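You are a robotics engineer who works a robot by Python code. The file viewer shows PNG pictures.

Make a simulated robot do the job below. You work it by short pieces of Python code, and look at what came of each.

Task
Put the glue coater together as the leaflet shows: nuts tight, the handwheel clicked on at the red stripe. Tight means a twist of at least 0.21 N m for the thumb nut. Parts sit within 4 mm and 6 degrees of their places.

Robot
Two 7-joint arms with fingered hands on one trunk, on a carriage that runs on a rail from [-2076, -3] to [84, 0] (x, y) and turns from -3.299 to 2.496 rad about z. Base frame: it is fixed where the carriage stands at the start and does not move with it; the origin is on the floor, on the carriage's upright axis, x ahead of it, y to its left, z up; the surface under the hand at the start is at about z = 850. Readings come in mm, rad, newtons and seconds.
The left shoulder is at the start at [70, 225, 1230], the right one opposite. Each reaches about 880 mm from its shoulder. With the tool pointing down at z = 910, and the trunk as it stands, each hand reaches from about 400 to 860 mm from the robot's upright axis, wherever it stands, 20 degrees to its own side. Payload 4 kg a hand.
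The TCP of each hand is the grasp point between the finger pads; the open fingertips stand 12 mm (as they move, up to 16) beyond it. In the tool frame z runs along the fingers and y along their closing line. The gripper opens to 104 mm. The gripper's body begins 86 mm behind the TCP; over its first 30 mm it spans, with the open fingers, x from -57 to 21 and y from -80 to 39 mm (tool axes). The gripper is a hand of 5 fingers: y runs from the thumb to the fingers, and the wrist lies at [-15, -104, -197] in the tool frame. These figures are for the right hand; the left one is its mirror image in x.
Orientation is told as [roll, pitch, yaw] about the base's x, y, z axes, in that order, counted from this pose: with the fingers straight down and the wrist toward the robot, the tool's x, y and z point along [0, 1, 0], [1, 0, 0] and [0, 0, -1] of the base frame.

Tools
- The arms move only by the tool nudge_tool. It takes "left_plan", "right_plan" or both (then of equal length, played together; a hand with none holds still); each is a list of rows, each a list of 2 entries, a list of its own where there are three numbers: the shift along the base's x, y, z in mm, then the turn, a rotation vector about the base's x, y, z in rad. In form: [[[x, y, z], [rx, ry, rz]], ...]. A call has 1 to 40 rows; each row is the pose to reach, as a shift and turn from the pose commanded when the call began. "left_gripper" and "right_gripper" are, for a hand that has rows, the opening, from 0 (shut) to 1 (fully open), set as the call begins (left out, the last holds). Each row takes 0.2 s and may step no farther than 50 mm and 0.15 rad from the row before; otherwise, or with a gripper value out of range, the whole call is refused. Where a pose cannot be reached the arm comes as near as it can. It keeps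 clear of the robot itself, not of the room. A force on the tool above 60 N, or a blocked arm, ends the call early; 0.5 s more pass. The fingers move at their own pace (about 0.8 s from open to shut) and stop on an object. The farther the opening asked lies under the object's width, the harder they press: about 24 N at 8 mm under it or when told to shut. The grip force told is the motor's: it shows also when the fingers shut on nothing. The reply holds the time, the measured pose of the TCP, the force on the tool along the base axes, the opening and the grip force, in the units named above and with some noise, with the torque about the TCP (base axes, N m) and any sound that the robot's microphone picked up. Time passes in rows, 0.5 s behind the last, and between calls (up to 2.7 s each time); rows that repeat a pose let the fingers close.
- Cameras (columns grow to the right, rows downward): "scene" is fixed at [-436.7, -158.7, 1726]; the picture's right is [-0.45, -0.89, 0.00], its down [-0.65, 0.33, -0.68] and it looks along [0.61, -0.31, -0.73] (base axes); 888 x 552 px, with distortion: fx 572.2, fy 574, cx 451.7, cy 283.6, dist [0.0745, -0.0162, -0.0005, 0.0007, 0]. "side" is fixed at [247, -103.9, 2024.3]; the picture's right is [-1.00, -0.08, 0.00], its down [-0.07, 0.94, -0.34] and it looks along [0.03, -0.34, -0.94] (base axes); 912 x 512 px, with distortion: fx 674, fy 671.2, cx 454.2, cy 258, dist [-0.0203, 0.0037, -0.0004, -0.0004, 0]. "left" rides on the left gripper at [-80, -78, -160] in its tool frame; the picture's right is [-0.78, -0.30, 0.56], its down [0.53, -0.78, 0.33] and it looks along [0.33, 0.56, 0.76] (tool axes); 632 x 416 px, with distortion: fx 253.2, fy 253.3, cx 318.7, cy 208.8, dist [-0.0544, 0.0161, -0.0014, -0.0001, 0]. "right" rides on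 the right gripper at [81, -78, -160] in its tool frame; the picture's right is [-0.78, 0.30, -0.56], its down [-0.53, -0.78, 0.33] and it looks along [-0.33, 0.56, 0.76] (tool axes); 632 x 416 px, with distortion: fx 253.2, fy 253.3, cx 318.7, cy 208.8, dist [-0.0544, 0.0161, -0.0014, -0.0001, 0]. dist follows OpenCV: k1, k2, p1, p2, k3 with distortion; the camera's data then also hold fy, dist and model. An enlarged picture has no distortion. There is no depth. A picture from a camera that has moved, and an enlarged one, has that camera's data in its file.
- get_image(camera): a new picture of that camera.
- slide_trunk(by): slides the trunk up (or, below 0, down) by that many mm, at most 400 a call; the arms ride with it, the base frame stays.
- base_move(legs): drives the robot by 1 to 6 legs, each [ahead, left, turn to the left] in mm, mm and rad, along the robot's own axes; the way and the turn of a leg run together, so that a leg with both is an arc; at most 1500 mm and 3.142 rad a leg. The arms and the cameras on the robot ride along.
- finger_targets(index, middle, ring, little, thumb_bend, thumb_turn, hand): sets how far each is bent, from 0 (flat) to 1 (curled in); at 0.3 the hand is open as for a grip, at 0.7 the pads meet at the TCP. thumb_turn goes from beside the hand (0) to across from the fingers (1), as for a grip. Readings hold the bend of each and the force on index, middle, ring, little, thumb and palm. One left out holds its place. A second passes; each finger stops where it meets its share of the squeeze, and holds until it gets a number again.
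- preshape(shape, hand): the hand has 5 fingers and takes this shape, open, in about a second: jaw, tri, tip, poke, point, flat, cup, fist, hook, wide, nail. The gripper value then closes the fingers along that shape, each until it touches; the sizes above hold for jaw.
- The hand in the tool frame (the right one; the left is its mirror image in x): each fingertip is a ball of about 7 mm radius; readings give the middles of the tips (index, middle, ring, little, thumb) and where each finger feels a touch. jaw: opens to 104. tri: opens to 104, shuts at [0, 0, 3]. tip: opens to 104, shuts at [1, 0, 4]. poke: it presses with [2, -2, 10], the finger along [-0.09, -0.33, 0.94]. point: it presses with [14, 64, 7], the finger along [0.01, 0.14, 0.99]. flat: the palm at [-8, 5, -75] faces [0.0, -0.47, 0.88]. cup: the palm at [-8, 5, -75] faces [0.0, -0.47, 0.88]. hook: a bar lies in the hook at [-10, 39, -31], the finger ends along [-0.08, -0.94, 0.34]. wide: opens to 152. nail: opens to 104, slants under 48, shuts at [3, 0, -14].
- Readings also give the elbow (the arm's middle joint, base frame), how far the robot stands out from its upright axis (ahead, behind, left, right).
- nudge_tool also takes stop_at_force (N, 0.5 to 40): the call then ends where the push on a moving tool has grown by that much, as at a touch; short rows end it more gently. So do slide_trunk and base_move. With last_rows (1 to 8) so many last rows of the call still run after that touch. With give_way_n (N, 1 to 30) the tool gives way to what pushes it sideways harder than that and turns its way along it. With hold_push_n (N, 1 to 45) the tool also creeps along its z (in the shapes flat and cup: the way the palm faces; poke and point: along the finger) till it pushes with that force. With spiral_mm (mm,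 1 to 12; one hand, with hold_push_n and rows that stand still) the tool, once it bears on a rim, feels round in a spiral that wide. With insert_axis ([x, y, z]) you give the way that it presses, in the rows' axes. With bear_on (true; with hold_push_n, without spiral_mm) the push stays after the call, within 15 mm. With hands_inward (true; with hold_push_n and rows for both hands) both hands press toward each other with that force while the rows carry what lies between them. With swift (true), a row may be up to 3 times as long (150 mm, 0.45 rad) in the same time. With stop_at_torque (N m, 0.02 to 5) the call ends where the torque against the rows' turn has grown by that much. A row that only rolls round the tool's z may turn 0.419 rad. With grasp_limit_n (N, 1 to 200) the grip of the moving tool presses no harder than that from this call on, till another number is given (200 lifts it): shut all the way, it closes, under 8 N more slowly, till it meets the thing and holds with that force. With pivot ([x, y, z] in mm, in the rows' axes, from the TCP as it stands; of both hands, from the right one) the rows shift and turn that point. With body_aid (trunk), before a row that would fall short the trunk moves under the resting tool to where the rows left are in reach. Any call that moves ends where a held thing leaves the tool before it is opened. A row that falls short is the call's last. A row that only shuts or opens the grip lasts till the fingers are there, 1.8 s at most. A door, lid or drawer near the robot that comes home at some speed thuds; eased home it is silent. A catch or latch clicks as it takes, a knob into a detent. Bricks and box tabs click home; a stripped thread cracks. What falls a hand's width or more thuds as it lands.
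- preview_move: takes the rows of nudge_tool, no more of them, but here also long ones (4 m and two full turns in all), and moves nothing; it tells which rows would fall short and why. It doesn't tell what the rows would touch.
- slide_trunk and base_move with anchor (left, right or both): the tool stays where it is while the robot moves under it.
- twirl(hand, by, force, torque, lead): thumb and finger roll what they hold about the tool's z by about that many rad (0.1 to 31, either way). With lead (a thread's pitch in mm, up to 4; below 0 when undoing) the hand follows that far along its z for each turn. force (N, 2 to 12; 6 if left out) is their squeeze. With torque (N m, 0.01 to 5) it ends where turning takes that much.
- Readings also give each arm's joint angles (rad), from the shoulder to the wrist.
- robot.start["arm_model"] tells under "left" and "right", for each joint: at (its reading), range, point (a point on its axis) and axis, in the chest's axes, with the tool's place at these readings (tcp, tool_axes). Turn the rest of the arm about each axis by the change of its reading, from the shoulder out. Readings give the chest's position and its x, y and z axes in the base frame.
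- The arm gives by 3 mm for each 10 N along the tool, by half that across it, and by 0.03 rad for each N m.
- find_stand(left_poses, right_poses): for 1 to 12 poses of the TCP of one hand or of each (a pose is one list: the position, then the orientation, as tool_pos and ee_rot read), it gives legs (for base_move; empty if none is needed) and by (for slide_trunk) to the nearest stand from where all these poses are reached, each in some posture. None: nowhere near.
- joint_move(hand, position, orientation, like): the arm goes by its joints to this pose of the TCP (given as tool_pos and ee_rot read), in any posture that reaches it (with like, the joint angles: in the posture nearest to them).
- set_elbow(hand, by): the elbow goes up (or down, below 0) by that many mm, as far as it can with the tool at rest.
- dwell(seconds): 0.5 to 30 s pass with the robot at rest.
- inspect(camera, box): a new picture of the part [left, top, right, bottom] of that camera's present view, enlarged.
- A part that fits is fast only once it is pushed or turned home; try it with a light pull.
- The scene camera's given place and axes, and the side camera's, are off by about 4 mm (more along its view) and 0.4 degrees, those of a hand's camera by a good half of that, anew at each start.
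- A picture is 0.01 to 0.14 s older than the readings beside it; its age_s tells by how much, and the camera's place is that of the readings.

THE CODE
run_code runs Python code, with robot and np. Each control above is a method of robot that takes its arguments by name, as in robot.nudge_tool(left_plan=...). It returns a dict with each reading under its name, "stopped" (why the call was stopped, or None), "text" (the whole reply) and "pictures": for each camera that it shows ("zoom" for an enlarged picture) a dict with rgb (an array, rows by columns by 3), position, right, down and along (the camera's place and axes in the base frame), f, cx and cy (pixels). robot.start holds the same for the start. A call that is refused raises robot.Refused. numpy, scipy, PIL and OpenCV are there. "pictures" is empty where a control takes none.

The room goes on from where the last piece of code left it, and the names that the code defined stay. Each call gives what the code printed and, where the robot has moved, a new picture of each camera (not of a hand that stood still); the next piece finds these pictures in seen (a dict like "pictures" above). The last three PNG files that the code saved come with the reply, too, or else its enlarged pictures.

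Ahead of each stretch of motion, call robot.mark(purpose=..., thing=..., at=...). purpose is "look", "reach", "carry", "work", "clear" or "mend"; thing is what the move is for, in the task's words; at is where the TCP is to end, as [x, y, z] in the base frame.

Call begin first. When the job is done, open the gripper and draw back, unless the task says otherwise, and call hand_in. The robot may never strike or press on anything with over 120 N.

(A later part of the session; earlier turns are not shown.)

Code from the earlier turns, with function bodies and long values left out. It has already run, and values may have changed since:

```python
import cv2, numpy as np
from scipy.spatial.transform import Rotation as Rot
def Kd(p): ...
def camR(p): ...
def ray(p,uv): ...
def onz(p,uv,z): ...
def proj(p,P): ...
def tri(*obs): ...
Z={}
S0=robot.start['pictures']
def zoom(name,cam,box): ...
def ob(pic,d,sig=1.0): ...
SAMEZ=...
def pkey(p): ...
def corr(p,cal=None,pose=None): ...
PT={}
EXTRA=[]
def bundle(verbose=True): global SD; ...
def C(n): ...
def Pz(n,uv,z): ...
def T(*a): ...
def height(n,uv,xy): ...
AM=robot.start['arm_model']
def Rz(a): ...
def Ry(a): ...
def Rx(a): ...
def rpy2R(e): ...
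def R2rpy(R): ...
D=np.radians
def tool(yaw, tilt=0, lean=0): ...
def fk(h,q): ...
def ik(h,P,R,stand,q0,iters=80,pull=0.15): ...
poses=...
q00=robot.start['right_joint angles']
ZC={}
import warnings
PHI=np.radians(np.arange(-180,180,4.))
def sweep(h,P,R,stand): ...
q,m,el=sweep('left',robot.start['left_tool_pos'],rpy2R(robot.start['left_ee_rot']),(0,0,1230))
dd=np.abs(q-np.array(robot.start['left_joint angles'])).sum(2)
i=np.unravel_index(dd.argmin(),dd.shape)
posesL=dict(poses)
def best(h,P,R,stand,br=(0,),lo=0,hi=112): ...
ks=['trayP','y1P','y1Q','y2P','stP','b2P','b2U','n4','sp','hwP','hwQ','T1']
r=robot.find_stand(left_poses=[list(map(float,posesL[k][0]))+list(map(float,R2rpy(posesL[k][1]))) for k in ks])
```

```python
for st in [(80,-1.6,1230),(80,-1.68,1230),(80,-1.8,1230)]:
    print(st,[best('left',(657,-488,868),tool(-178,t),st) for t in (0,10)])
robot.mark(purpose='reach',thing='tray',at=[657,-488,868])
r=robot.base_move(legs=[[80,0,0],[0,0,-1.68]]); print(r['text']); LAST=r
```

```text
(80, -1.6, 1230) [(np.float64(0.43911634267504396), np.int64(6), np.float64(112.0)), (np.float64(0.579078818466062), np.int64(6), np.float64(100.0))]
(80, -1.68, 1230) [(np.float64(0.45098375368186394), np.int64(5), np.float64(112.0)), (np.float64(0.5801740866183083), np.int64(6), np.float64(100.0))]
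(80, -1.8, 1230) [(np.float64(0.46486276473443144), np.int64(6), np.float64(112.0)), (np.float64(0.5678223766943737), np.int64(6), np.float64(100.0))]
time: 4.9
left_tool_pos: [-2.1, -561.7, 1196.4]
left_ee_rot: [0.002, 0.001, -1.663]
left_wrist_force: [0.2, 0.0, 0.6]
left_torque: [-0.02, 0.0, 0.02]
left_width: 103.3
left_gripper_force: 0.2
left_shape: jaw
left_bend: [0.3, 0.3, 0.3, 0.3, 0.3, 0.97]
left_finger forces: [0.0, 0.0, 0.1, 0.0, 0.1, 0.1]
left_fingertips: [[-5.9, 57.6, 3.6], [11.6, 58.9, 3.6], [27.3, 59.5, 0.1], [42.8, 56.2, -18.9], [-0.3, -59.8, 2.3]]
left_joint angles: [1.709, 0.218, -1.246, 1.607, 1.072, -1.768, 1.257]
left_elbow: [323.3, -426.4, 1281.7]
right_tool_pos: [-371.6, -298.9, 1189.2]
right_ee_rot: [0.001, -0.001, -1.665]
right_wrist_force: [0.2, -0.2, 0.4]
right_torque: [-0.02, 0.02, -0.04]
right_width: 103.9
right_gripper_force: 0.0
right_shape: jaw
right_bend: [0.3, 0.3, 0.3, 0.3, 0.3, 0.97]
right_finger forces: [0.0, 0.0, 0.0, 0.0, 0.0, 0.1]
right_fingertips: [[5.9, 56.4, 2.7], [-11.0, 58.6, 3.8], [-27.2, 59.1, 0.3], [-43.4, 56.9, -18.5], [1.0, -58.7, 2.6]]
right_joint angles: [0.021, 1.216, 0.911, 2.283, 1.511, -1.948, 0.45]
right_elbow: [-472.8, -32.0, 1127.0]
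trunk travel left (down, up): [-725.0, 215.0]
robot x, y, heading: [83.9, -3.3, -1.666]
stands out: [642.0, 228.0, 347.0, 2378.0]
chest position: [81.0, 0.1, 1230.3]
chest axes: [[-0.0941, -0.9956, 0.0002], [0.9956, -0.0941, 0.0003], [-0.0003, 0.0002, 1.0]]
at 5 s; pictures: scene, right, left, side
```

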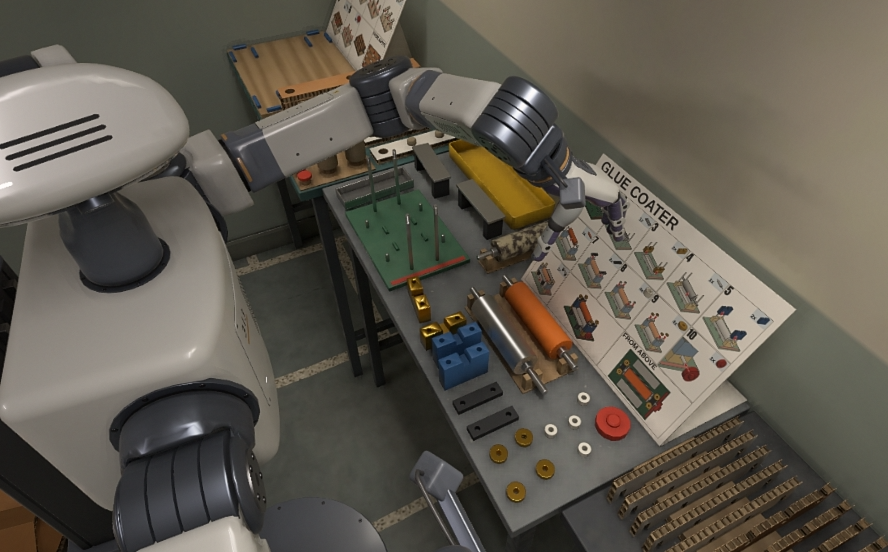

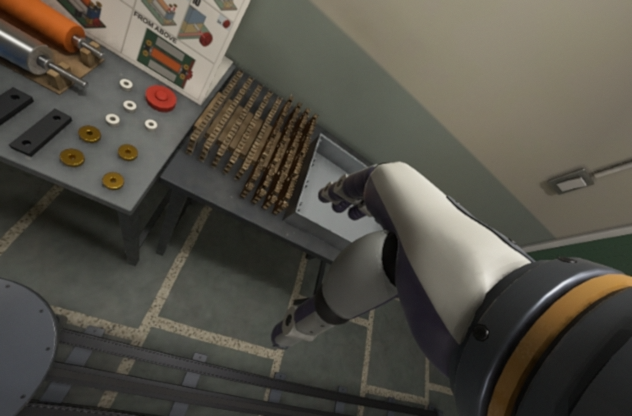

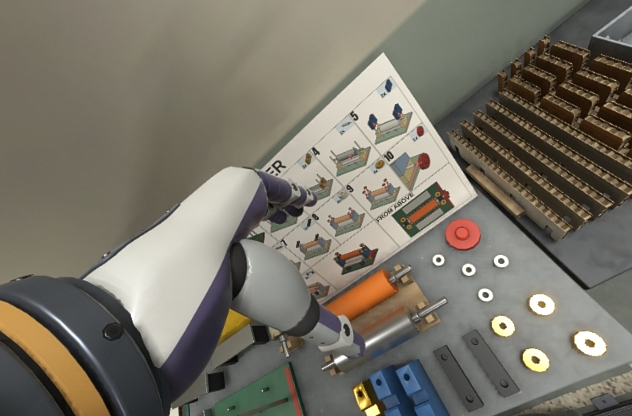

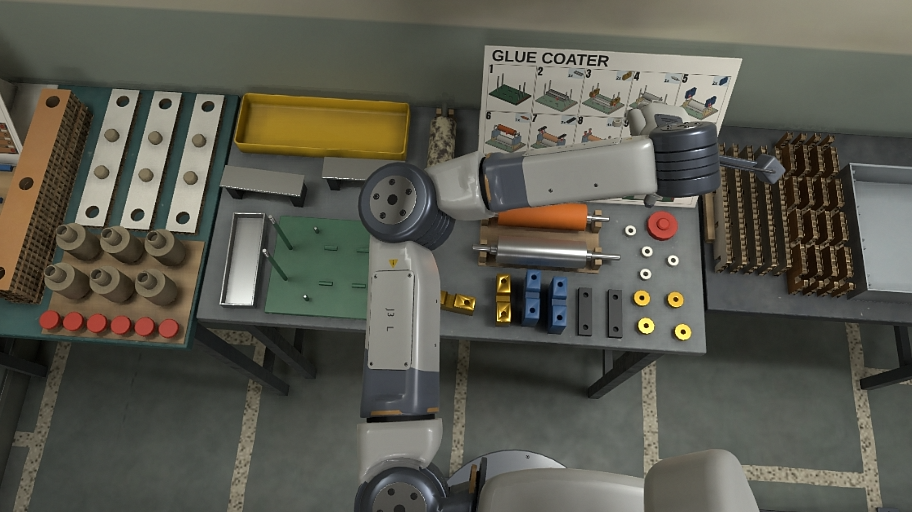

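```python
zoom('l1_small','left',[420,215,620,385])
zoom('l1_blocks','left',[310,255,520,416])
zoom('r1_small','right',[0,50,200,200])
```

```text
at 5 s; pictures: 035_zoom.png, 036_zoom.png, 037_zoom.png
```

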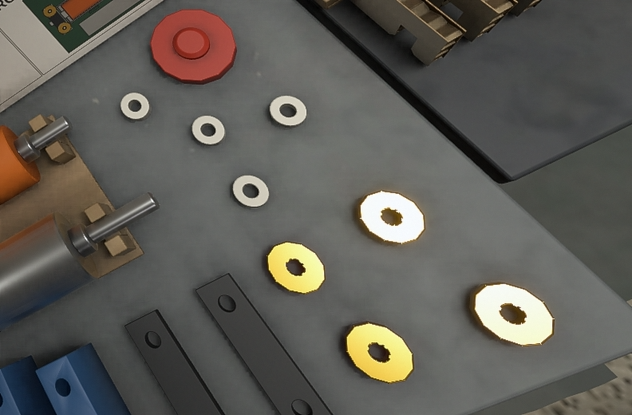

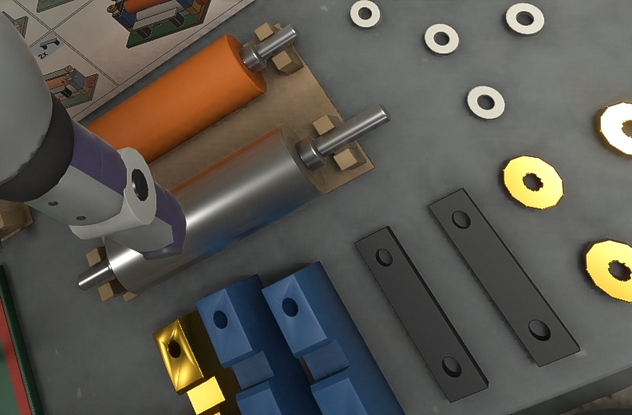

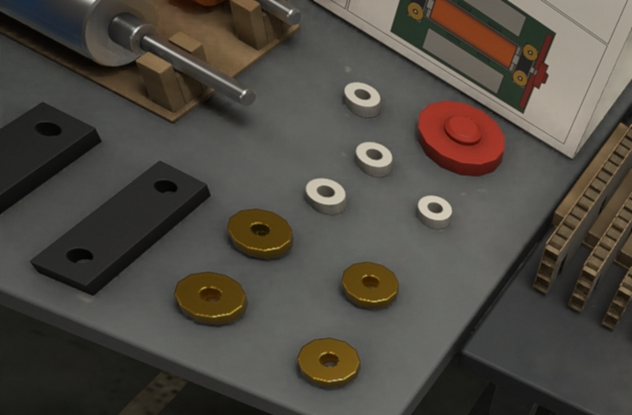

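```python
zoom('s1_parts','side',[465,195,700,345])
zoom('c1_base','scene',[330,175,480,315])
zoom('c1_11','scene',[500,215,648,315])
```

```text
at 5 s; pictures: 038_zoom.png, 039_zoom.png, 040_zoom.png
```

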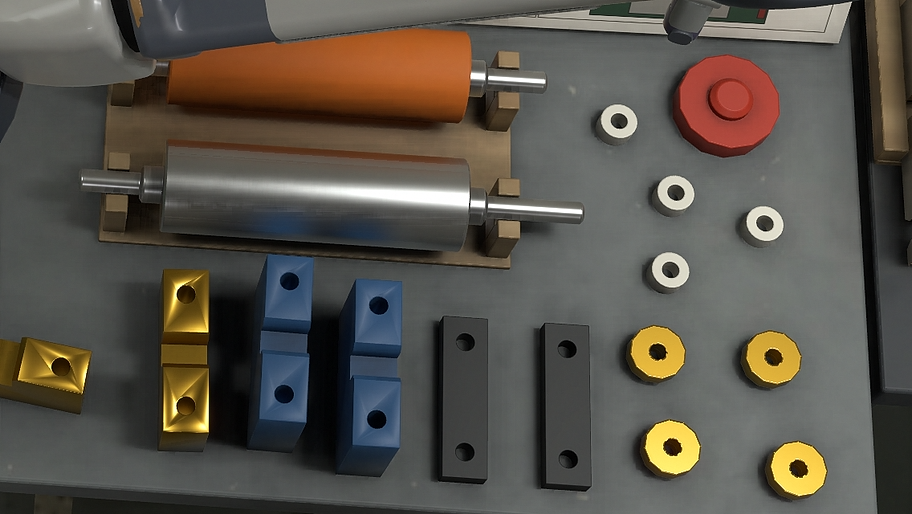

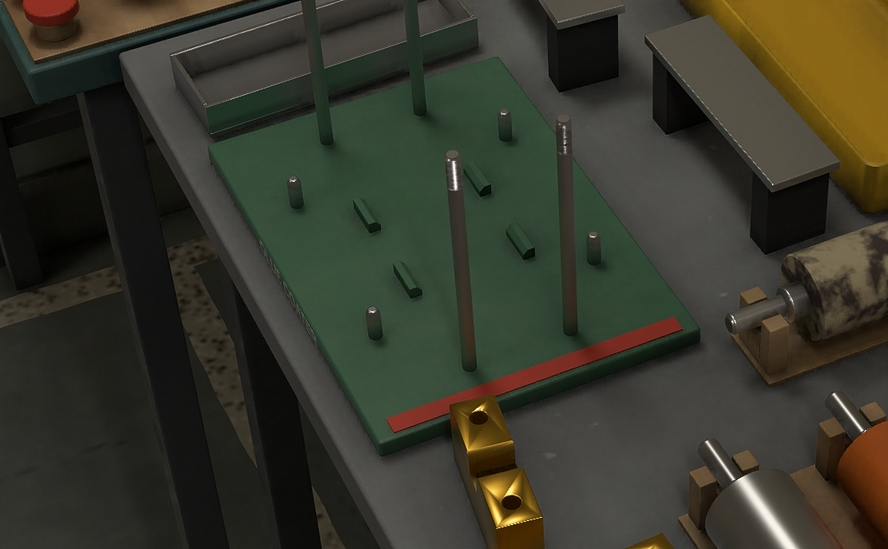

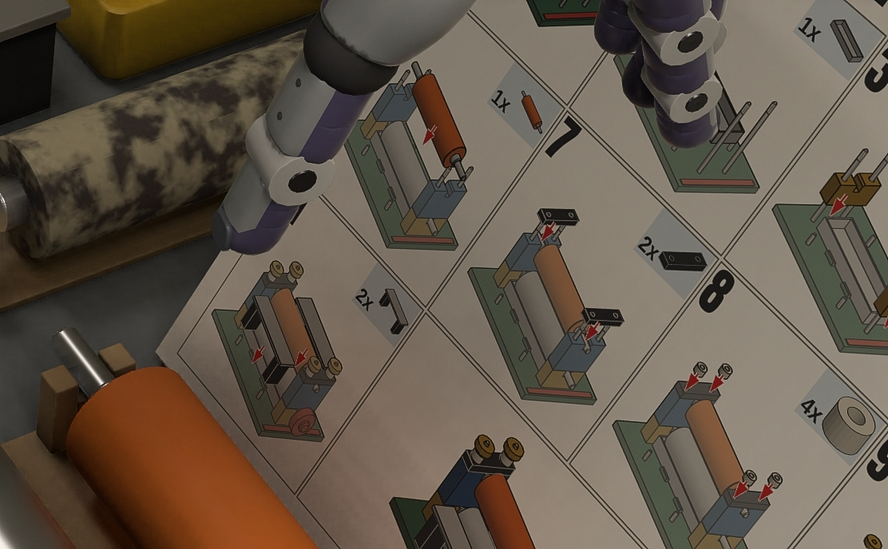

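```python
ob('l1_small',{'sp1':(134.5,105),'sp2':(208,129.5),'sp3':(251,191),'sp4':(287.5,110),'n1':(295.5,266.5),'n2':(391.5,216),'n3':(379,351.5),'n4':(513,313.5),'hw':(191,42),'p1b':(153,339),'p2b':(226,303),'b2b':(62.5,387)},1.0)
ob('l1_blocks',{'p1a':(451.5,366),'p1b':(384,257),'p2a':(539,329),'p2b':(461,219),'b2b':(290,307),'b1b':(220.5,319),'y2b':(175,348)},1.0)
ob('r1_small',{'sp1':(362.5,94.5),'sp2':(374,154.5),'sp3':(326,191),'sp4':(434.5,207.5),'n1':(260,229),'n2':(370,281),'n3':(210.5,293.5),'n4':(329,359),'hw':(463,125),'p1b':(48,129),'p2b':(165.5,187),'p2a':(79.5,255.5)},1.0)
ob('s1_parts',{'p1a':(464.5,451.5),'p1b':(465,341.5),'p2a':(568,459),'p2b':(566.5,349),'b2a':(376.5,419),'b2b':(379,305),'n3':(672.5,446)},1.0)
ob('c_small',{'p1a':(107,116),'p1b':(232,61),'p2a':(168,220),'p2b':(296,161)},1.2)
ob('c1_base',{'Ct':(452,155),'Dt':(563,120),'Cb':(469,366),'Db':(570,331),'pinC':(373,309),'pinD':(593,234),'pinA':(294,179),'pinB':(504,111),'y1a':(479,417),'T2c':(838,163),'T2d':(772,186),'T2b':(709,16),'cD':(699,331),'cC':(381,445)},1.3)
SAMEZ.append(['p1a','p1b','p2a','p2b']); SAMEZ[4].append('T2d'); SAMEZ[1].append('cD')
bundle()
print('steel -x end',T(('s1_parts',(583,213)),('c_rollers',(504,499)),('r1_small',(248,98))),'orange -x end',T(('s1_parts',(546,82)),('c_rollers',(624,399)),('r1_small',(295,17))))
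print('cyl tops',T(('s0',(160,236)),('c0',(340,113))),T(('s0',(143,279)),('c0',(322,135))))
```

```text
outlier r_base At [ 2.18 -1.86]
cost 37.9 n 213
scene [-2.77 -1.07  3.29 -3.65 -5.67  0.57]
side [-0.87  3.46 -3.85 -2.35  6.79  2.39]
left [-0.42 -1.23  4.62  1.48 -1.96 -0.51]
right [-0.63 -0.03 -2.74 -0.75 -1.72  1.13]
Ab [ 573.96 -452.95  861.59] [2.55 1.9  3.37]
At [ 573.88 -452.99 1008.52] [2.54 1.89 2.83]
Bb [ 574.41 -512.75  861.6 ] [2.6  2.1  3.37]
Bt [ 574.33 -512.78 1008.54] [2.59 2.11 2.83]
Cb [ 365.06 -453.71  861.57] [1.76 1.73 3.37]
Ct [ 365.05 -453.79 1008.56] [1.75 1.72 2.83]
Db [ 365.18 -513.66  861.57] [1.82 1.95 3.37]
Dt [ 365.18 -513.73 1008.55] [1.82 1.94 2.83]
T1a [ 709.79 -608.59  907.76] [3.33 2.63 3.37]
T1b [ 706.79 -651.45  907.75] [3.35 2.78 3.37]
T1c [ 556.73 -641.28  907.74] [2.75 2.62 3.36]
T1d [ 558.64 -598.31  907.77] [2.74 2.47 3.36]
T2a [ 525.07 -638.78  907.75] [2.63 2.59 3.36]
T2b [ 526.04 -682.06  907.75] [2.67 2.76 3.36]
T2c [ 375.87 -684.23  907.75] [2.15 2.71 3.36]
T2d [ 374.87 -641.5   907.75] [2.34 2.59 3.37]
b1a [ 130.3  -412.33  913.82] [1.09 1.5  3.03]
b1b [ 129.43 -472.08  913.83] [1.14 1.7  3.03]
b2a [  83.6  -402.52  913.82] [1.   1.46 3.03]
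b2b [  83.74 -462.41  913.84] [1.06 1.66 3.03]
cA [ 601.54 -389.13  861.57] [2.67 1.79 3.37]
cB [ 602.68 -576.37  861.56] [2.81 2.39 3.37]
cC [ 334.48 -389.92  861.55] [1.66 1.56 3.37]
cD [ 333.75 -575.92  861.57] [2.05 2.3  3.37]
hw [-113.54 -609.99  870.82] [1.27 2.35 3.48]
n1 [ -71.54 -464.01  863.98] [1.06 1.74 3.3 ]
n2 [-132.42 -465.52  863.99] [1.14 1.76 3.3 ]
n3 [ -78.2  -412.92  864.01] [1.01 1.56 3.29]
n4 [-143.11 -405.95  863.98] [1.11 1.56 3.3 ]
p1a [  29.73 -402.72  861.31] [1.   1.51 3.29]
p1b [  29.88 -462.5   861.31] [1.05 1.7  3.29]
p2a [ -24.09 -402.87  861.31] [0.97 1.51 3.29]
p2b [ -23.93 -462.64  861.3 ] [1.03 1.71 3.29]
pinA [ 528.16 -417.21  881.5 ] [2.41 1.78 3.33]
pinB [ 528.75 -548.68  881.52] [2.51 2.22 3.34]
pinC [ 408.97 -417.66  881.51] [1.95 1.69 3.33]
pinD [ 409.42 -548.64  881.52] [2.06 2.16 3.33]
sp1 [ -53.4  -595.42  861.15] [1.21 2.25 3.35]
sp2 [ -83.47 -555.57  861.14] [1.18 2.1  3.35]
sp3 [ -79.69 -510.97  861.17] [1.12 1.92 3.35]
sp4 [-131.06 -541.45  861.16] [1.22 2.05 3.35]
tr1 [ 678.69 -393.37  873.91] [3.21 1.92 3.61]
tr2 [ 620.62 -395.21  873.96] [2.93 1.85 3.61]
tr3 [ 628.69 -575.12  873.94] [3.08 2.49 3.61]
tr4 [ 687.96 -571.17  873.94] [3.31 2.65 3.61]
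y1a [ 302.11 -433.25  891.48] [1.54 1.63 3.11]
y1b [ 242.87 -424.49  891.48] [1.35 1.57 3.11]
y2a [ 177.89 -408.64  891.47] [1.17 1.5  3.11]
y2b [ 180.47 -468.57  891.46] [1.23 1.7  3.11]
steel -x end (array([ -27.57, -530.6 ,  884.99]), [0.4, 0.2, 0.6]) orange -x end (array([  -8.27, -605.33,  885.17]), [0.4, 1.4, 1.1])
cyl tops (array([ 737.61, -453.88, 1027.97]), [4.5, 4.5]) (array([ 786.77, -408.27,  952.56]), [1.3, 1.3])
at 5 s; pictures: none, as the robot has not moved
```

```python
from scipy.spatial.transform import Slerp
H='left'
def meas(r=None):
    r=r or LAST; return np.array(r[H+'_tool_pos'],float),rpy2R(r[H+'_ee_rot'])
CMD=list(meas())
def rv(A,B): return Rot.from_matrix(A@B.T).as_rotvec()
def dense(wps,blend):
    # wps: (P,R or None[,blend]); corners are rounded
    P=[CMD[0]]+[np.array(w[0],float) for w in wps]; Rs=[CMD[1]]+[w[1] for w in wps]
    bl=[0]+[(w[2] if len(w)>2 else blend) for w in wps]
    L=np.r_[0,np.cumsum([max(np.linalg.norm(P[i+1]-P[i]),1e-3) for i in range(len(P)-1)])]
    ki=[i for i in range(len(P)) if Rs[i] is not None]
    if ki[-1]!=len(P)-1: Rs[-1]=Rs[ki[-1]]; ki.append(len(P)-1)
    sl=Slerp(L[ki],Rot.from_matrix([Rs[i] for i in ki]))
    s=np.linspace(0,L[-1],3000); X=np.array([np.interp(s,L,[p[j] for p in P]) for j in range(3)]).T
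    for i in range(1,len(P)-1):
        b=min(bl[i],(L[i]-L[i-1])*(0.5 if i>1 else 0.95),(L[i+1]-L[i])*(0.5 if i<len(P)-2 else 0.95))
        if b<=0: continue
        a=P[i]+(P[i-1]-P[i])*b/(L[i]-L[i-1]); c=P[i]+(P[i+1]-P[i])*b/(L[i+1]-L[i])
        m=np.abs(s-L[i])<b; t=((s[m]-L[i]+b)/(2*b))[:,None]; X[m]=(1-t)**2*a+2*t*(1-t)*P[i]+t*t*c
    return X,sl(np.clip(s,0,L[-1]))
def plan(wps,v=45,w=0.13,blend=60,v0=12,v1=8,acc=12):
    X,Rr=dense(wps,blend)
    dl=np.maximum(np.linalg.norm(np.diff(X,axis=0),axis=1),(Rr[1:]*Rr[:-1].inv()).magnitude()*v/w)
    s=np.r_[0,np.cumsum(dl+1e-9)]
    vel=np.minimum(v,np.minimum(np.sqrt(min(v0,v)**2/2+2*acc*s),np.sqrt(min(v1,v)**2/2+2*acc*(s[-1]-s))))
    t=np.r_[0,np.cumsum(np.diff(s)/vel[1:])]; n=max(1,int(np.ceil(t[-1])))
    idx=np.clip(np.searchsorted(t,np.linspace(0,t[-1],n+1)[1:]),0,len(t)-1); idx[-1]=len(t)-1
    return [(X[i],Rr[i].as_matrix()) for i in idx]
def rows(ps): return [[[float(a) for a in p-CMD[0]],[float(a) for a in rv(R,CMD[1])]] for p,R in ps]
def show(r,full=False):
    P,R=meas(r)
    print('t',r['time'],'stop:',r['stopped'],'| P',P,'dP',P-CMD[0],'dR(mrad)',rv(R,CMD[1])*1e3,'| F',r[H+'_wrist_force'],'T',r[H+'_torque'],'| w',r[H+'_width'],'gf',r[H+'_gripper_force'],r[H+'_finger forces'])
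    known=('time','left_','right_','trunk travel','robot x','stands out','chest')
    for l in r['text'].split('\n'):
        if not l.startswith(known) or 'mean' in l: print('   >',l)
    if full: print('   tips',r[H+'_fingertips'],'bend',r[H+'_bend'],'\n   q',r[H+'_joint angles'],'elbow',r[H+'_elbow'],'chest',r['chest position'])
LOG=[]
def run(ps,grip=None,full=False,**kw):
    global LAST
    a={H+'_plan':rows(ps)}
    if grip is not None: a[H+'_gripper']=float(grip)
    r=robot.nudge_tool(**a,**kw); LAST=r
    if r['stopped'] or any(k in kw for k in('hold_push_n','give_way_n')):
        want=ps[-1][0]; CMD[0],CMD[1]=meas(r)[0],(ps[-1][1] if np.linalg.norm(rv(meas(r)[1],ps[-1][1]))<0.02 else meas(r)[1]); print('   (resync; short of aim by',want-CMD[0],')')
    else: CMD[0],CMD[1]=ps[-1][0].copy(),ps[-1][1].copy()
    LOG.append((CMD[0].copy(),CMD[1].copy(),r)); show(r,full); return r
def prev(ps):
    print(len(ps),'rows:',robot.preview_move(**{H+'_plan':rows(ps)})['text'].split('\n'+H+' fingertips')[0])
def hold(n=1): return [(CMD[0].copy(),CMD[1].copy())]*n
def shape(s):
    global LAST
    LAST=robot.preshape(shape=s,hand=H); show(LAST,True)
Rt=tool(-177.3,0)
ps=plan([((560,-490,1110),None,100),((654,-484,1085),Rt,40),((654,-484,1000),Rt)])
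prev(ps); prev(plan([((560,-490,1110),None,100),((654,-484,1085),Rt,40),((654,-484,868),Rt)]))
for p,R in ps: print(p,np.degrees(R2rpy(R)))
```

```text
20 rows: every row is in reach
23 rows: every row is in reach
[  11.74 -559.93 1194.27] [  0.11   0.06 -97.01]
[  36.2  -556.81 1190.51] [   0.11    0.06 -100.06]
[  71.53 -552.31 1185.08] [   0.1     0.06 -104.47]
[ 113.78 -546.92 1178.59] [   0.09    0.06 -109.73]
[ 156.28 -541.5  1172.05] [   0.08    0.06 -115.03]
[ 198.54 -536.11 1165.56] [   0.07    0.06 -120.3 ]
[ 241.04 -530.69 1159.03] [   0.06    0.06 -125.6 ]
[ 283.53 -525.27 1152.5 ] [   0.05    0.05 -130.9 ]
[ 325.79 -519.88 1146.  ] [   0.05    0.05 -136.17]
[ 368.29 -514.45 1139.47] [   0.04    0.05 -141.47]
[ 410.78 -509.03 1132.94] [   0.03    0.04 -146.77]
[ 453.04 -503.64 1126.44] [   0.02    0.03 -152.04]
[ 495.54 -498.22 1119.91] [   0.02    0.03 -157.34]
[ 537.98 -493.03 1113.  ] [   0.01    0.02 -162.64]
[ 580.13 -488.96 1104.21] [   0.01    0.01 -167.94]
[ 621.72 -486.06 1093.29] [   0.      0.01 -173.24]
[ 651.01 -484.19 1064.97] [   0.     0.  -177.3]
[ 654.  -484.  1032.5] [   0.     0.  -177.3]
[ 654.   -484.   1010.58] [   0.     0.  -177.3]
[ 654. -484. 1000.] [   0.     0.  -177.3]
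at 5 s; pictures: scene, side
```

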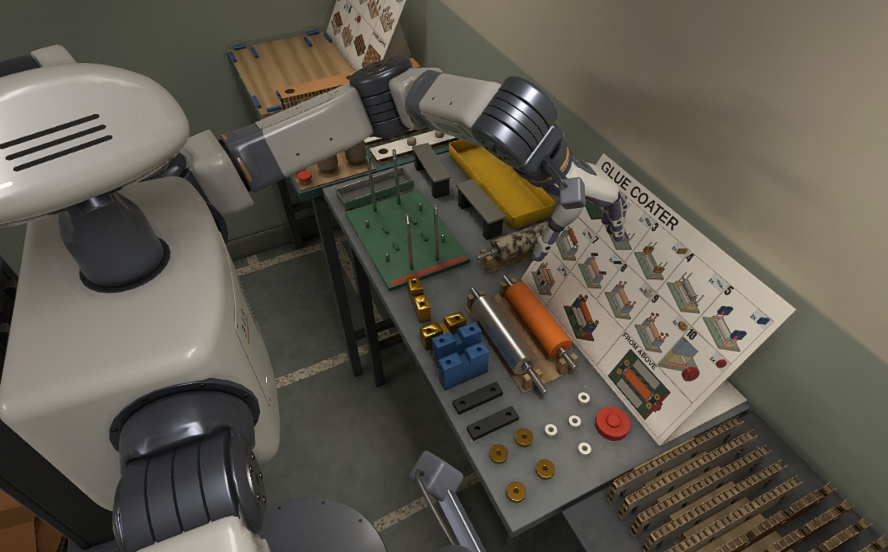

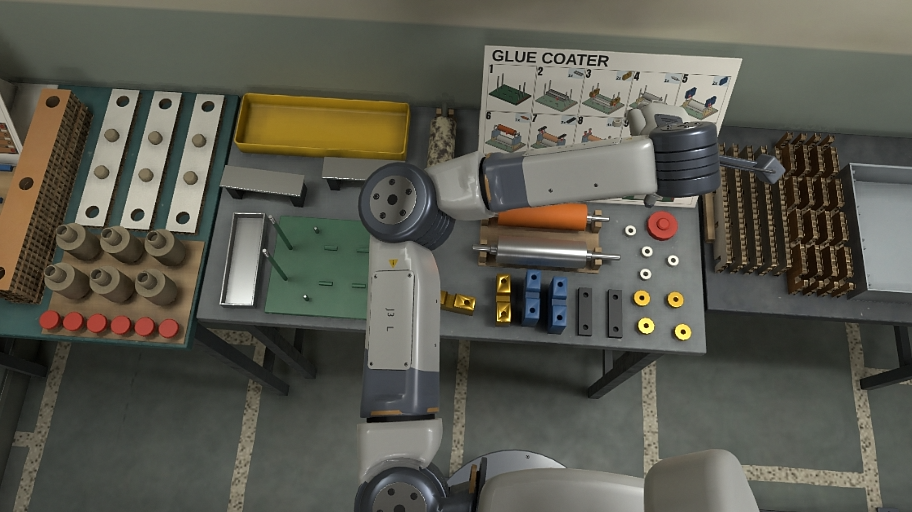

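```python
robot.mark(purpose='reach',thing='tray',at=[654,-484,870])
r=run(plan([((560,-490,1115),None,100),((654,-484,1090),Rt,40),((654,-484,1030),Rt)]),grip=0.77,full=True)
zoom('l2_a','left',[280,130,632,416])
```

```text
t 9.2 stop: None | P [ 654.5 -483.9 1030.2] dP [0.5 0.1 0.2] dR(mrad) [ 2.05 -0.9   3.47] | F [-0.1, -0.8, -0.2] T [-0.02, -0.01, -0.02] | w 78.5 gf 0.1 [0.0, 0.0, 0.0, 0.0, 0.0, 0.0]
   > left joints allow a turn about the tool's z of: [0.349, -3.316]
   tips [[-6.1, 46.4, 4.1], [11.0, 46.4, 4.9], [27.9, 48.3, 0.4], [43.3, 46.9, -13.1], [0.1, -48.1, 2.5]] bend [0.39, 0.39, 0.39, 0.4, 0.4, 0.99] 
   q [1.121, 1.353, -0.941, 0.897, 2.005, -1.852, -1.801] elbow [617.4, -206.9, 1202.1] chest [81.4, -0.8, 1231.3]
at 9 s; pictures: scene, left, side, 045_zoom.png
```

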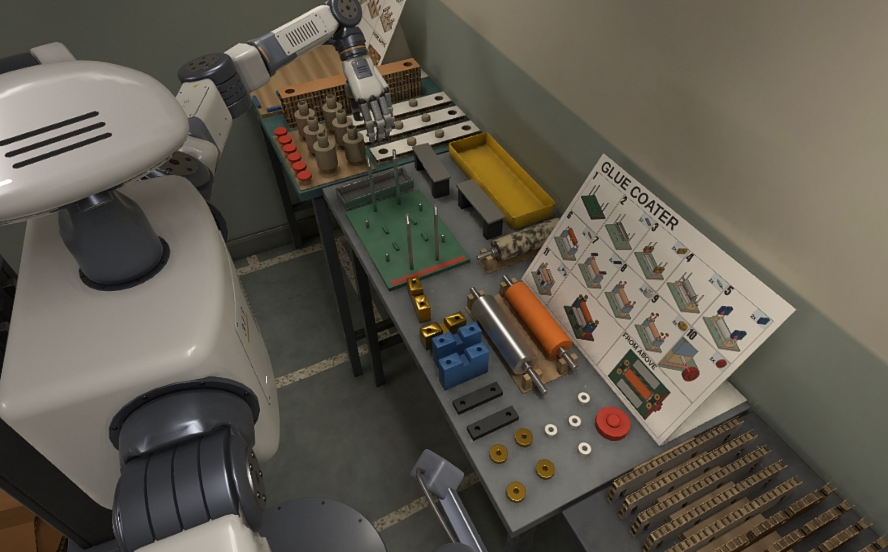

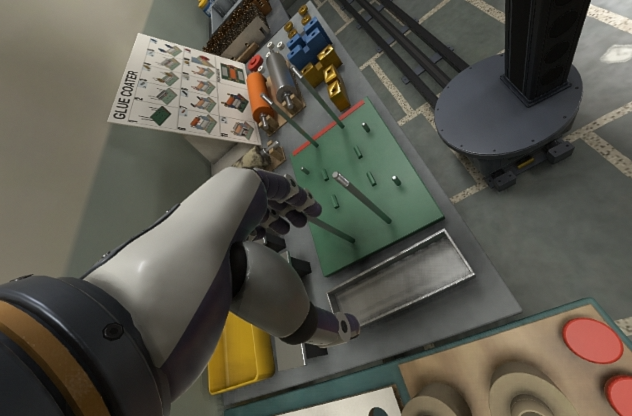

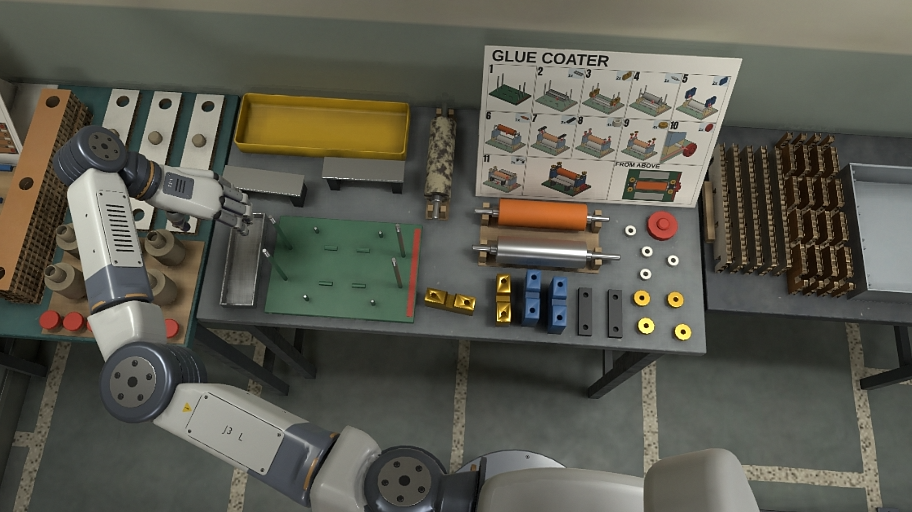

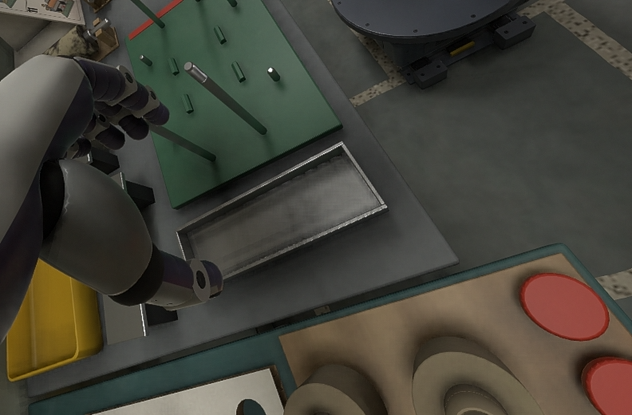

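```python
zoom('l2_b','left',[315,165,485,300])
zoom('l2_c','left',[250,50,410,165])
zoom('s2_leaf','side',[474,110,626,200])
```

```text
at 9 s; pictures: 047_zoom.png, 048_zoom.png, 049_zoom.png
```

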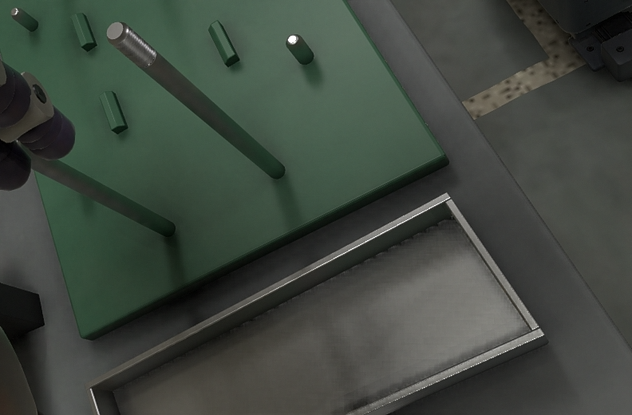

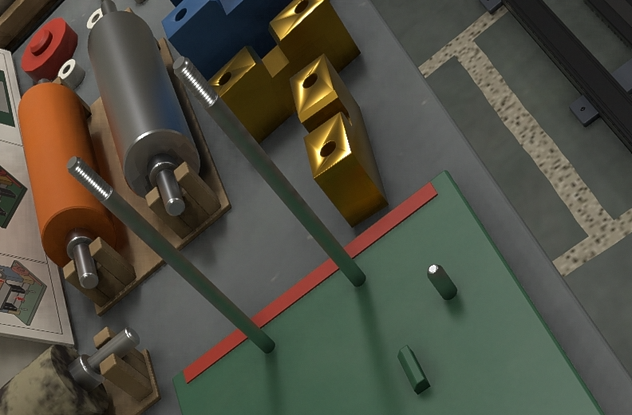

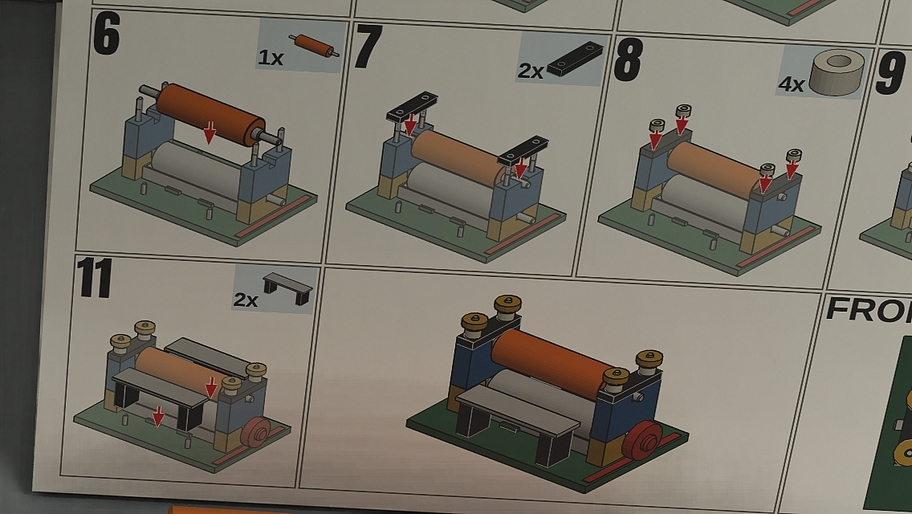

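```python
ob('l2_b',{'At':(117.5,31),'Ab':(277,171),'Bb':(168.5,229),'pinA':(293,40),'pinD':(15,11),'cA':(446,155),'cB':(85,333),'tr2':(447,194),'tr1':(544,336),'tr3':(90,388)},1.0)
ob('l2_c',{'Ct':(181,63),'Dt':(74,163),'Cb':(358,280),'Db':(268,347),'pinC':(434,269),'y1a':(327,149),'y1b':(310,81),'y2b':(224,80),'y2a':(304,6),'b1b':(181,14),'cC':(446,171),'cD':(173,378)},1.0)
def dist_c(a,b,d): return lambda g:(np.linalg.norm(g(a)-g(b))-d)/0.15
EXTRA[:]=[dist_c(*a) for a in [('At','Bt',60),('Ct','Dt',60),('y1a','y1b',60),('y2a','y2b',60),('b1a','b1b',60),('b2a','b2b',60),('p1a','p1b',60),('p2a','p2b',60)]]
bundle()
```

```text
outlier c_base tr2 [1.43 2.74]
  outlier r_base At [ 2.48 -2.03]
cost 68.4 n 265
scene [-3.26 -1.58  2.1  -5.04 -4.01  2.39]
side [-0.26  1.4  -4.49 -3.59  7.21  4.37]
left [ 0.3  -1.86  4.06  3.06 -0.54  0.09]
right [-0.25  0.95 -2.28 -2.17 -1.18  2.9 ]
Ab [ 573.35 -454.84  860.16] [0.83 0.78 1.69]
At [ 573.25 -454.83 1007.97] [0.83 0.77 1.6 ]
Bb [ 573.61 -514.76  860.17] [0.84 0.79 1.69]
Bt [ 573.56 -514.81 1008.  ] [0.86 0.77 1.6 ]
Cb [ 363.94 -454.94  860.19] [0.71 0.7  1.69]
Ct [ 363.94 -454.91 1008.05] [0.7  0.68 1.6 ]
Db [ 363.96 -514.94  860.18] [0.72 0.71 1.69]
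Dt [ 363.96 -514.9  1008.  ] [0.72 0.68 1.6 ]
T1a [ 709.43 -611.    906.01] [1.33 1.17 1.91]
T1b [ 706.3 -653.9  906. ] [1.34 1.2  1.91]
T1c [ 556.06 -643.41  905.99] [1.18 1.08 1.91]
T1d [ 558.09 -600.38  906.02] [1.21 1.08 1.91]
T2a [ 524.35 -640.84  906.  ] [1.14 1.07 1.91]
T2b [ 525.21 -684.19  906.  ] [1.16 1.12 1.91]
T2c [ 374.81 -686.06  906.  ] [1.05 1.11 1.91]
T2d [ 374.12 -643.3   906.  ] [1.39 1.18 1.91]
b1a [ 129.22 -412.78  913.15] [0.69 0.68 1.67]
b1b [ 128.23 -472.74  913.15] [0.68 0.68 1.66]
b2a [  82.5  -402.95  913.15] [0.69 0.68 1.67]
b2b [  82.52 -462.94  913.17] [0.69 0.68 1.67]
cA [ 602.01 -390.59  860.07] [0.88 0.83 1.69]
cB [ 601.59 -577.22  860.13] [0.92 0.96 1.7 ]
cC [ 334.3  -391.03  860.04] [0.77 0.75 1.69]
cD [ 334.44 -578.17  860.07] [1.02 0.85 1.69]
hw [-115.33 -610.35  869.84] [0.81 1.04 2.13]
n1 [ -72.99 -464.17  863.25] [0.75 0.81 1.8 ]
n2 [-133.94 -465.55  863.26] [0.77 0.84 1.8 ]
n3 [ -79.54 -413.    863.28] [0.73 0.78 1.8 ]
n4 [-144.51 -405.88  863.25] [0.76 0.82 1.8 ]
p1a [  28.57 -402.97  860.49] [0.74 0.73 1.75]
p1b [  28.57 -462.95  860.48] [0.73 0.73 1.75]
p2a [ -25.34 -403.01  860.49] [0.72 0.74 1.75]
p2b [ -25.3  -462.99  860.47] [0.73 0.74 1.75]
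pinA [ 528.19 -418.96  879.74] [0.82 0.78 1.67]
pinB [ 528.22 -550.57  879.78] [0.93 0.87 1.68]
pinC [ 408.57 -418.87  879.78] [0.77 0.74 1.67]
pinD [ 408.55 -550.32  879.8 ] [0.8  0.79 1.68]
sp1 [ -55.09 -595.85  860.22] [0.79 0.93 1.87]
sp2 [ -85.11 -555.89  860.22] [0.78 0.9  1.87]
sp3 [ -81.23 -511.23  860.24] [0.76 0.86 1.87]
sp4 [-132.73 -541.65  860.23] [0.79 0.9  1.87]
tr1 [ 680.48 -395.78  870.49] [0.91 0.86 1.8 ]
tr2 [ 620.92 -397.81  870.58] [0.9  0.84 1.8 ]
tr3 [ 629.95 -576.94  870.5 ] [0.93 1.   1.8 ]
tr4 [ 688.35 -574.09  870.52] [1.33 1.34 1.8 ]
y1a [ 301.24 -434.38  890.49] [0.65 0.7  1.65]
y1b [ 241.92 -425.43  890.47] [0.65 0.68 1.65]
y2a [ 176.95 -409.33  890.46] [0.66 0.66 1.65]
y2b [ 179.42 -469.33  890.45] [0.67 0.66 1.65]
at 9 s; pictures: none, as the robot has not moved
```

```python
robot.mark(purpose='reach',thing='tray',at=[655,-486,868])
Rt=tool(-177.4,0)
r=run(plan([((654.6,-486,980),Rt),((654.6,-486,867.5),Rt)],v1=5,acc=9))
r=run(hold(1),grip=0.55,full=True)
zoom('l3','left',[200,130,480,340])
```

```text
t 11.2 stop: None | P [ 655.3 -483.4  871.3] dP [0.7 2.6 3.8] dR(mrad) [-0.45  9.99 -0.79] | F [2.1, -1.0, 8.7] T [0.02, 0.42, -0.01] | w 78.5 gf 0.0 [8.5, 0.0, 0.0, 0.1, 0.6, 0.1]
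   > left joints allow a turn about the tool's z of: [1.047, -1.396]
t 12.3 stop: None | P [ 653.1 -484.2  870.5] dP [-1.5  1.8  3. ] dR(mrad) [-0.35  7.99 -2.79] | F [-3.1, 0.2, 6.8] T [0.0, 0.09, 0.03] | w 56.7 gf 3.9 [6.4, 2.8, 0.1, 0.0, 6.6, 0.0]
   > left_mean force: [-0.56, -0.03, 8.13]
   > right_mean force: [-0.01, -0.22, 0.33]
   > left joints allow a turn about the tool's z of: [1.047, -1.396]
   tips [[-6.3, 39.6, 4.4], [11.2, 38.3, 3.7], [28.0, 37.6, -0.1], [43.5, 33.1, -12.0], [-0.3, -32.6, 3.1]] bend [0.45, 0.46, 0.47, 0.52, 0.51, 1.0] 
   q [0.885, 1.203, -1.058, 0.674, 2.114, -1.618, -2.087] elbow [597.3, -235.2, 1150.2] chest [79.4, 1.0, 1231.0]
at 12 s; pictures: scene, left, side, 052_zoom.png
```

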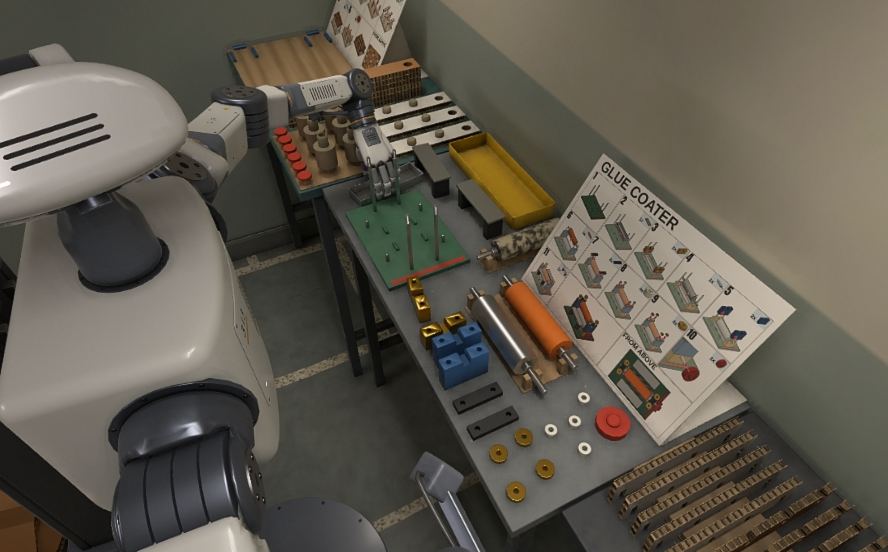

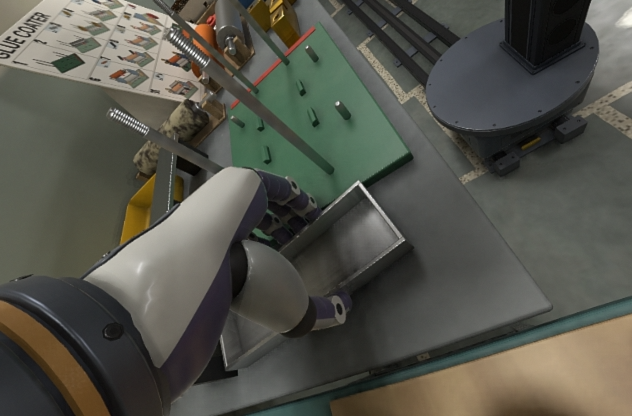

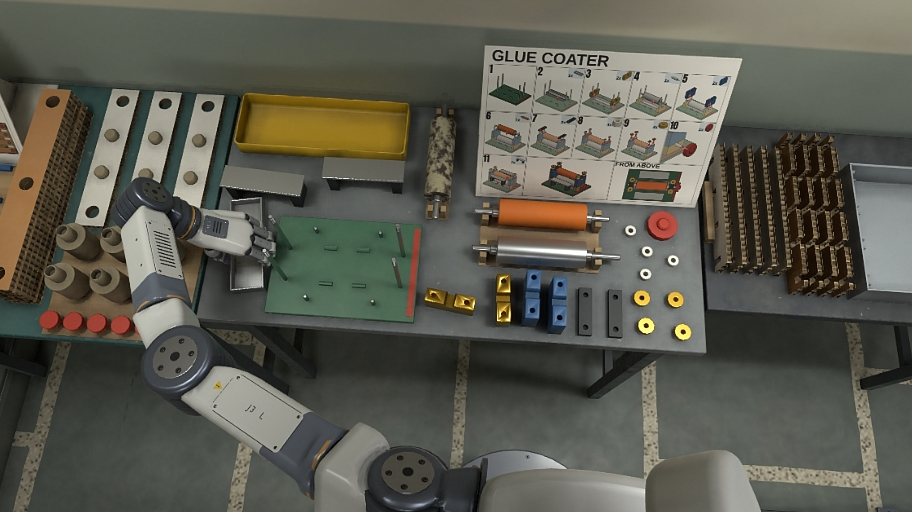

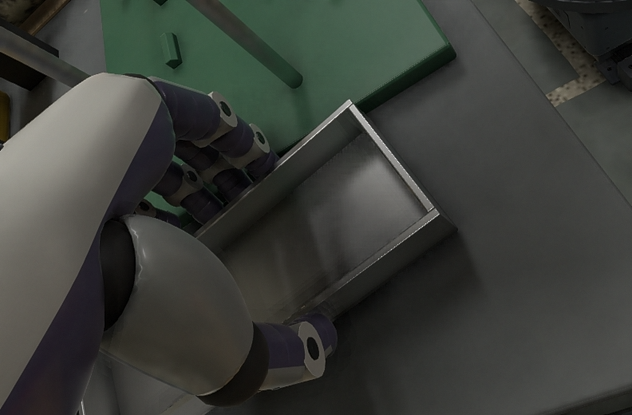

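```python
zoom('s3','side',[180,180,332,310])
zoom('c3','scene',[310,130,458,230])
print(LOG[-2][2]['text']); print(LOG[-1][2]['text'])
```

```text
time: 11.2
left_tool_pos: [655.3, -483.4, 871.3]
left_ee_rot: [0.0, -0.01, -3.097]
left_wrist_force: [2.1, -1.0, 8.7]
left_torque: [0.02, 0.42, -0.01]
left_width: 78.5
left_gripper_force: 0.0
left_shape: jaw
left_bend: [0.4, 0.39, 0.39, 0.4, 0.4, 0.98]
left_finger forces: [8.5, 0.0, 0.0, 0.1, 0.6, 0.1]
left_fingertips: [[-6.1, 46.4, 4.1], [11.0, 46.4, 4.9], [27.9, 48.3, 0.4], [43.3, 46.9, -13.1], [0.2, -49.4, 2.7]]
left_touch: [[-9.2, 51.2, 11.3], -, -, -, [0.5, -41.2, 2.7]]
left_joint angles: [0.887, 1.203, -1.056, 0.665, 2.114, -1.623, -2.089]
left_elbow: [597.3, -235.2, 1150.2]
right_tool_pos: [-371.7, -297.4, 1189.1]
right_ee_rot: [0.001, -0.002, -1.665]
right_wrist_force: [1.1, 0.3, -0.3]
right_torque: [-0.02, 0.01, 0.0]
right_width: 103.9
right_gripper_force: 0.1
right_shape: jaw
right_bend: [0.3, 0.3, 0.3, 0.3, 0.3, 0.97]
right_finger forces: [0.1, 0.0, 0.0, 0.0, 0.1, 0.0]
right_fingertips: [[5.9, 56.4, 2.7], [-11.0, 58.6, 3.8], [-27.2, 59.1, 0.3], [-43.4, 56.9, -18.5], [1.0, -58.7, 2.6]]
right_joint angles: [0.019, 1.211, 0.911, 2.285, 1.508, -1.948, 0.449]
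right_elbow: [-474.9, -34.1, 1131.1]
left joints allow a turn about the tool's z of: [1.047, -1.396]
trunk travel left (down, up): [-725.0, 215.0]
robot x, y, heading: [83.9, -3.3, -1.666]
stands out: [492.0, 228.0, 788.0, 2378.0]
chest position: [79.8, 1.5, 1231.2]
chest axes: [[-0.0934, -0.9956, 0.0012], [0.9956, -0.0934, 0.001], [-0.0009, 0.0013, 1.0]]
time: 12.3
left_tool_pos: [653.1, -484.2, 870.5]
left_ee_rot: [0.0, -0.008, -3.099]
left_wrist_force: [-3.1, 0.2, 6.8]
left_mean force: [-0.56, -0.03, 8.13]
left_torque: [0.0, 0.09, 0.03]
left_width: 56.7
left_gripper_force: 3.9
left_shape: jaw
left_bend: [0.45, 0.46, 0.47, 0.52, 0.51, 1.0]
left_finger forces: [6.4, 2.8, 0.1, 0.0, 6.6, 0.0]
left_fingertips: [[-6.3, 39.6, 4.4], [11.2, 38.3, 3.7], [28.0, 37.6, -0.1], [43.5, 33.1, -12.0], [-0.3, -32.6, 3.1]]
left_touch: [[-7.7, 35.4, 4.4], [10.0, 33.0, 4.2], -, -, [0.3, -27.7, 2.4]]
left_joint angles: [0.885, 1.203, -1.058, 0.674, 2.114, -1.618, -2.087]
left_elbow: [597.3, -235.2, 1150.2]
right_tool_pos: [-372.0, -297.9, 1188.7]
right_ee_rot: [0.001, -0.001, -1.665]
right_wrist_force: [0.1, 0.8, -0.3]
right_mean force: [-0.01, -0.22, 0.33]
right_torque: [0.0, -0.02, 0.01]
right_width: 103.9
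right_gripper_force: 0.0
right_shape: jaw
right_bend: [0.3, 0.3, 0.3, 0.3, 0.3, 0.97]
right_finger forces: [0.0, 0.0, 0.0, 0.1, 0.1, 0.0]
right_fingertips: [[5.9, 56.4, 2.7], [-11.0, 58.6, 3.8], [-27.2, 59.1, 0.3], [-43.4, 56.9, -18.5], [1.0, -58.7, 2.6]]
right_joint angles: [0.019, 1.213, 0.909, 2.285, 1.508, -1.948, 0.449]
right_elbow: [-473.7, -34.3, 1125.3]
left joints allow a turn about the tool's z of: [1.047, -1.396]
trunk travel left (down, up): [-725.0, 215.0]
robot x, y, heading: [83.8, -3.3, -1.666]
stands out: [493.0, 228.0, 786.0, 2378.0]
chest position: [79.4, 1.0, 1231.0]
chest axes: [[-0.0934, -0.9956, 0.0007], [0.9956, -0.0934, 0.0013], [-0.0012, 0.0008, 1.0]]
at 12 s; pictures: 054_zoom.png, 055_zoom.png
```

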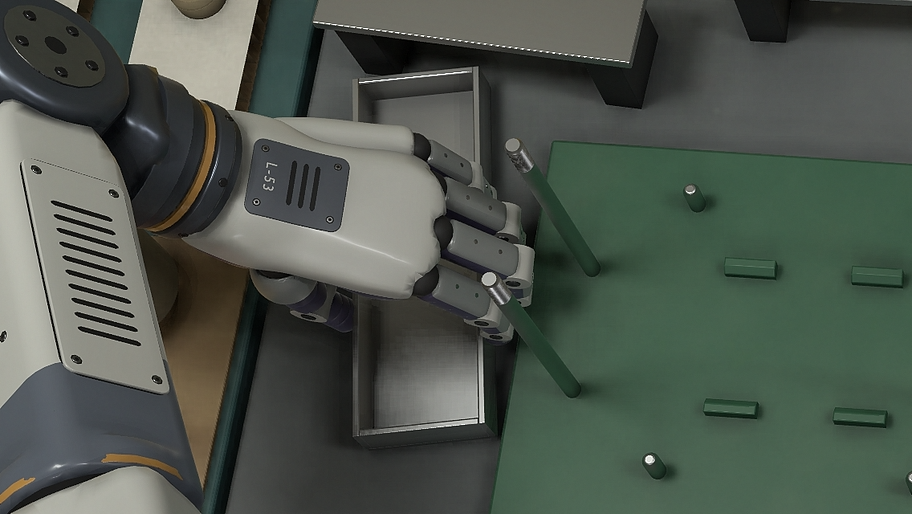

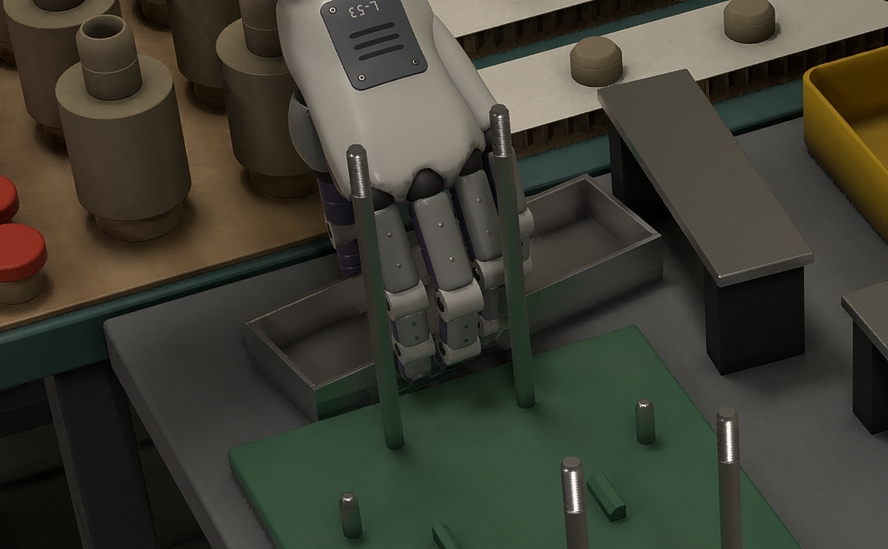

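```python
tc=[T(('s3',a),('c3',b)) for a,b in [((352,434),(244,322)),((485,423),(313,390)),((479,67),(662,237)),((352,79),(588,173))]]
for t in tc: print(t)
print(T(('s3',(485,423)),('c3',(313,390)),('l3',(350,100))),T(('s3',(352,434)),('c3',(244,322)),('l3',(439,212))))
print('table1 corners',T(('s3',(313,24)),('c3',(598,90))),T(('s3',(631,65)),('c3',(718,278))),PT['T1a'],PT['T1d'])
print('base',T(('s3',(553,141)),('c3',(636,325))),PT['cB'],T(('s3',(489,279)),('c3',(356,150))),PT['At'])
print(proj(C('s3'),[PT['T1a'],PT['T1d'],PT['cB'],PT['At']]))
```

```text
(array([ 667.36, -422.79,  870.68]), [0.4, 0.4])
(array([ 607.18, -432.18,  872.87]), [0.1, 0.1])
(array([ 639.98, -609.27,  871.39]), [0.3, 0.3])
(array([ 699.46, -598.99,  871.26]), [0.6, 0.6])
(array([ 608.53, -432.92,  871.04]), [0.8, 0.6, 0.5]) (array([ 666.91, -422.63,  871.23]), [0.5, 0.4, 0.1])
table1 corners (array([ 708.88, -610.29,  906.65]), [0.6, 0.6]) (array([ 557.49, -599.25,  907.84]), [0.1, 0.1]) [ 709.43 -611.    906.01] [ 558.09 -600.38  906.02]
base (array([ 602.44, -578.89,  858.89]), [0.4, 0.4]) [ 601.59 -577.22  860.13] (array([ 573.83, -454.9 , 1007.35]), [0.0, 0.0]) [ 573.25 -454.83 1007.97]
[[312.72  21.96]
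 [630.95  64.06]
 [553.72 142.51]
 [489.98 278.82]]
at 12 s; pictures: none, as the robot has not moved
```

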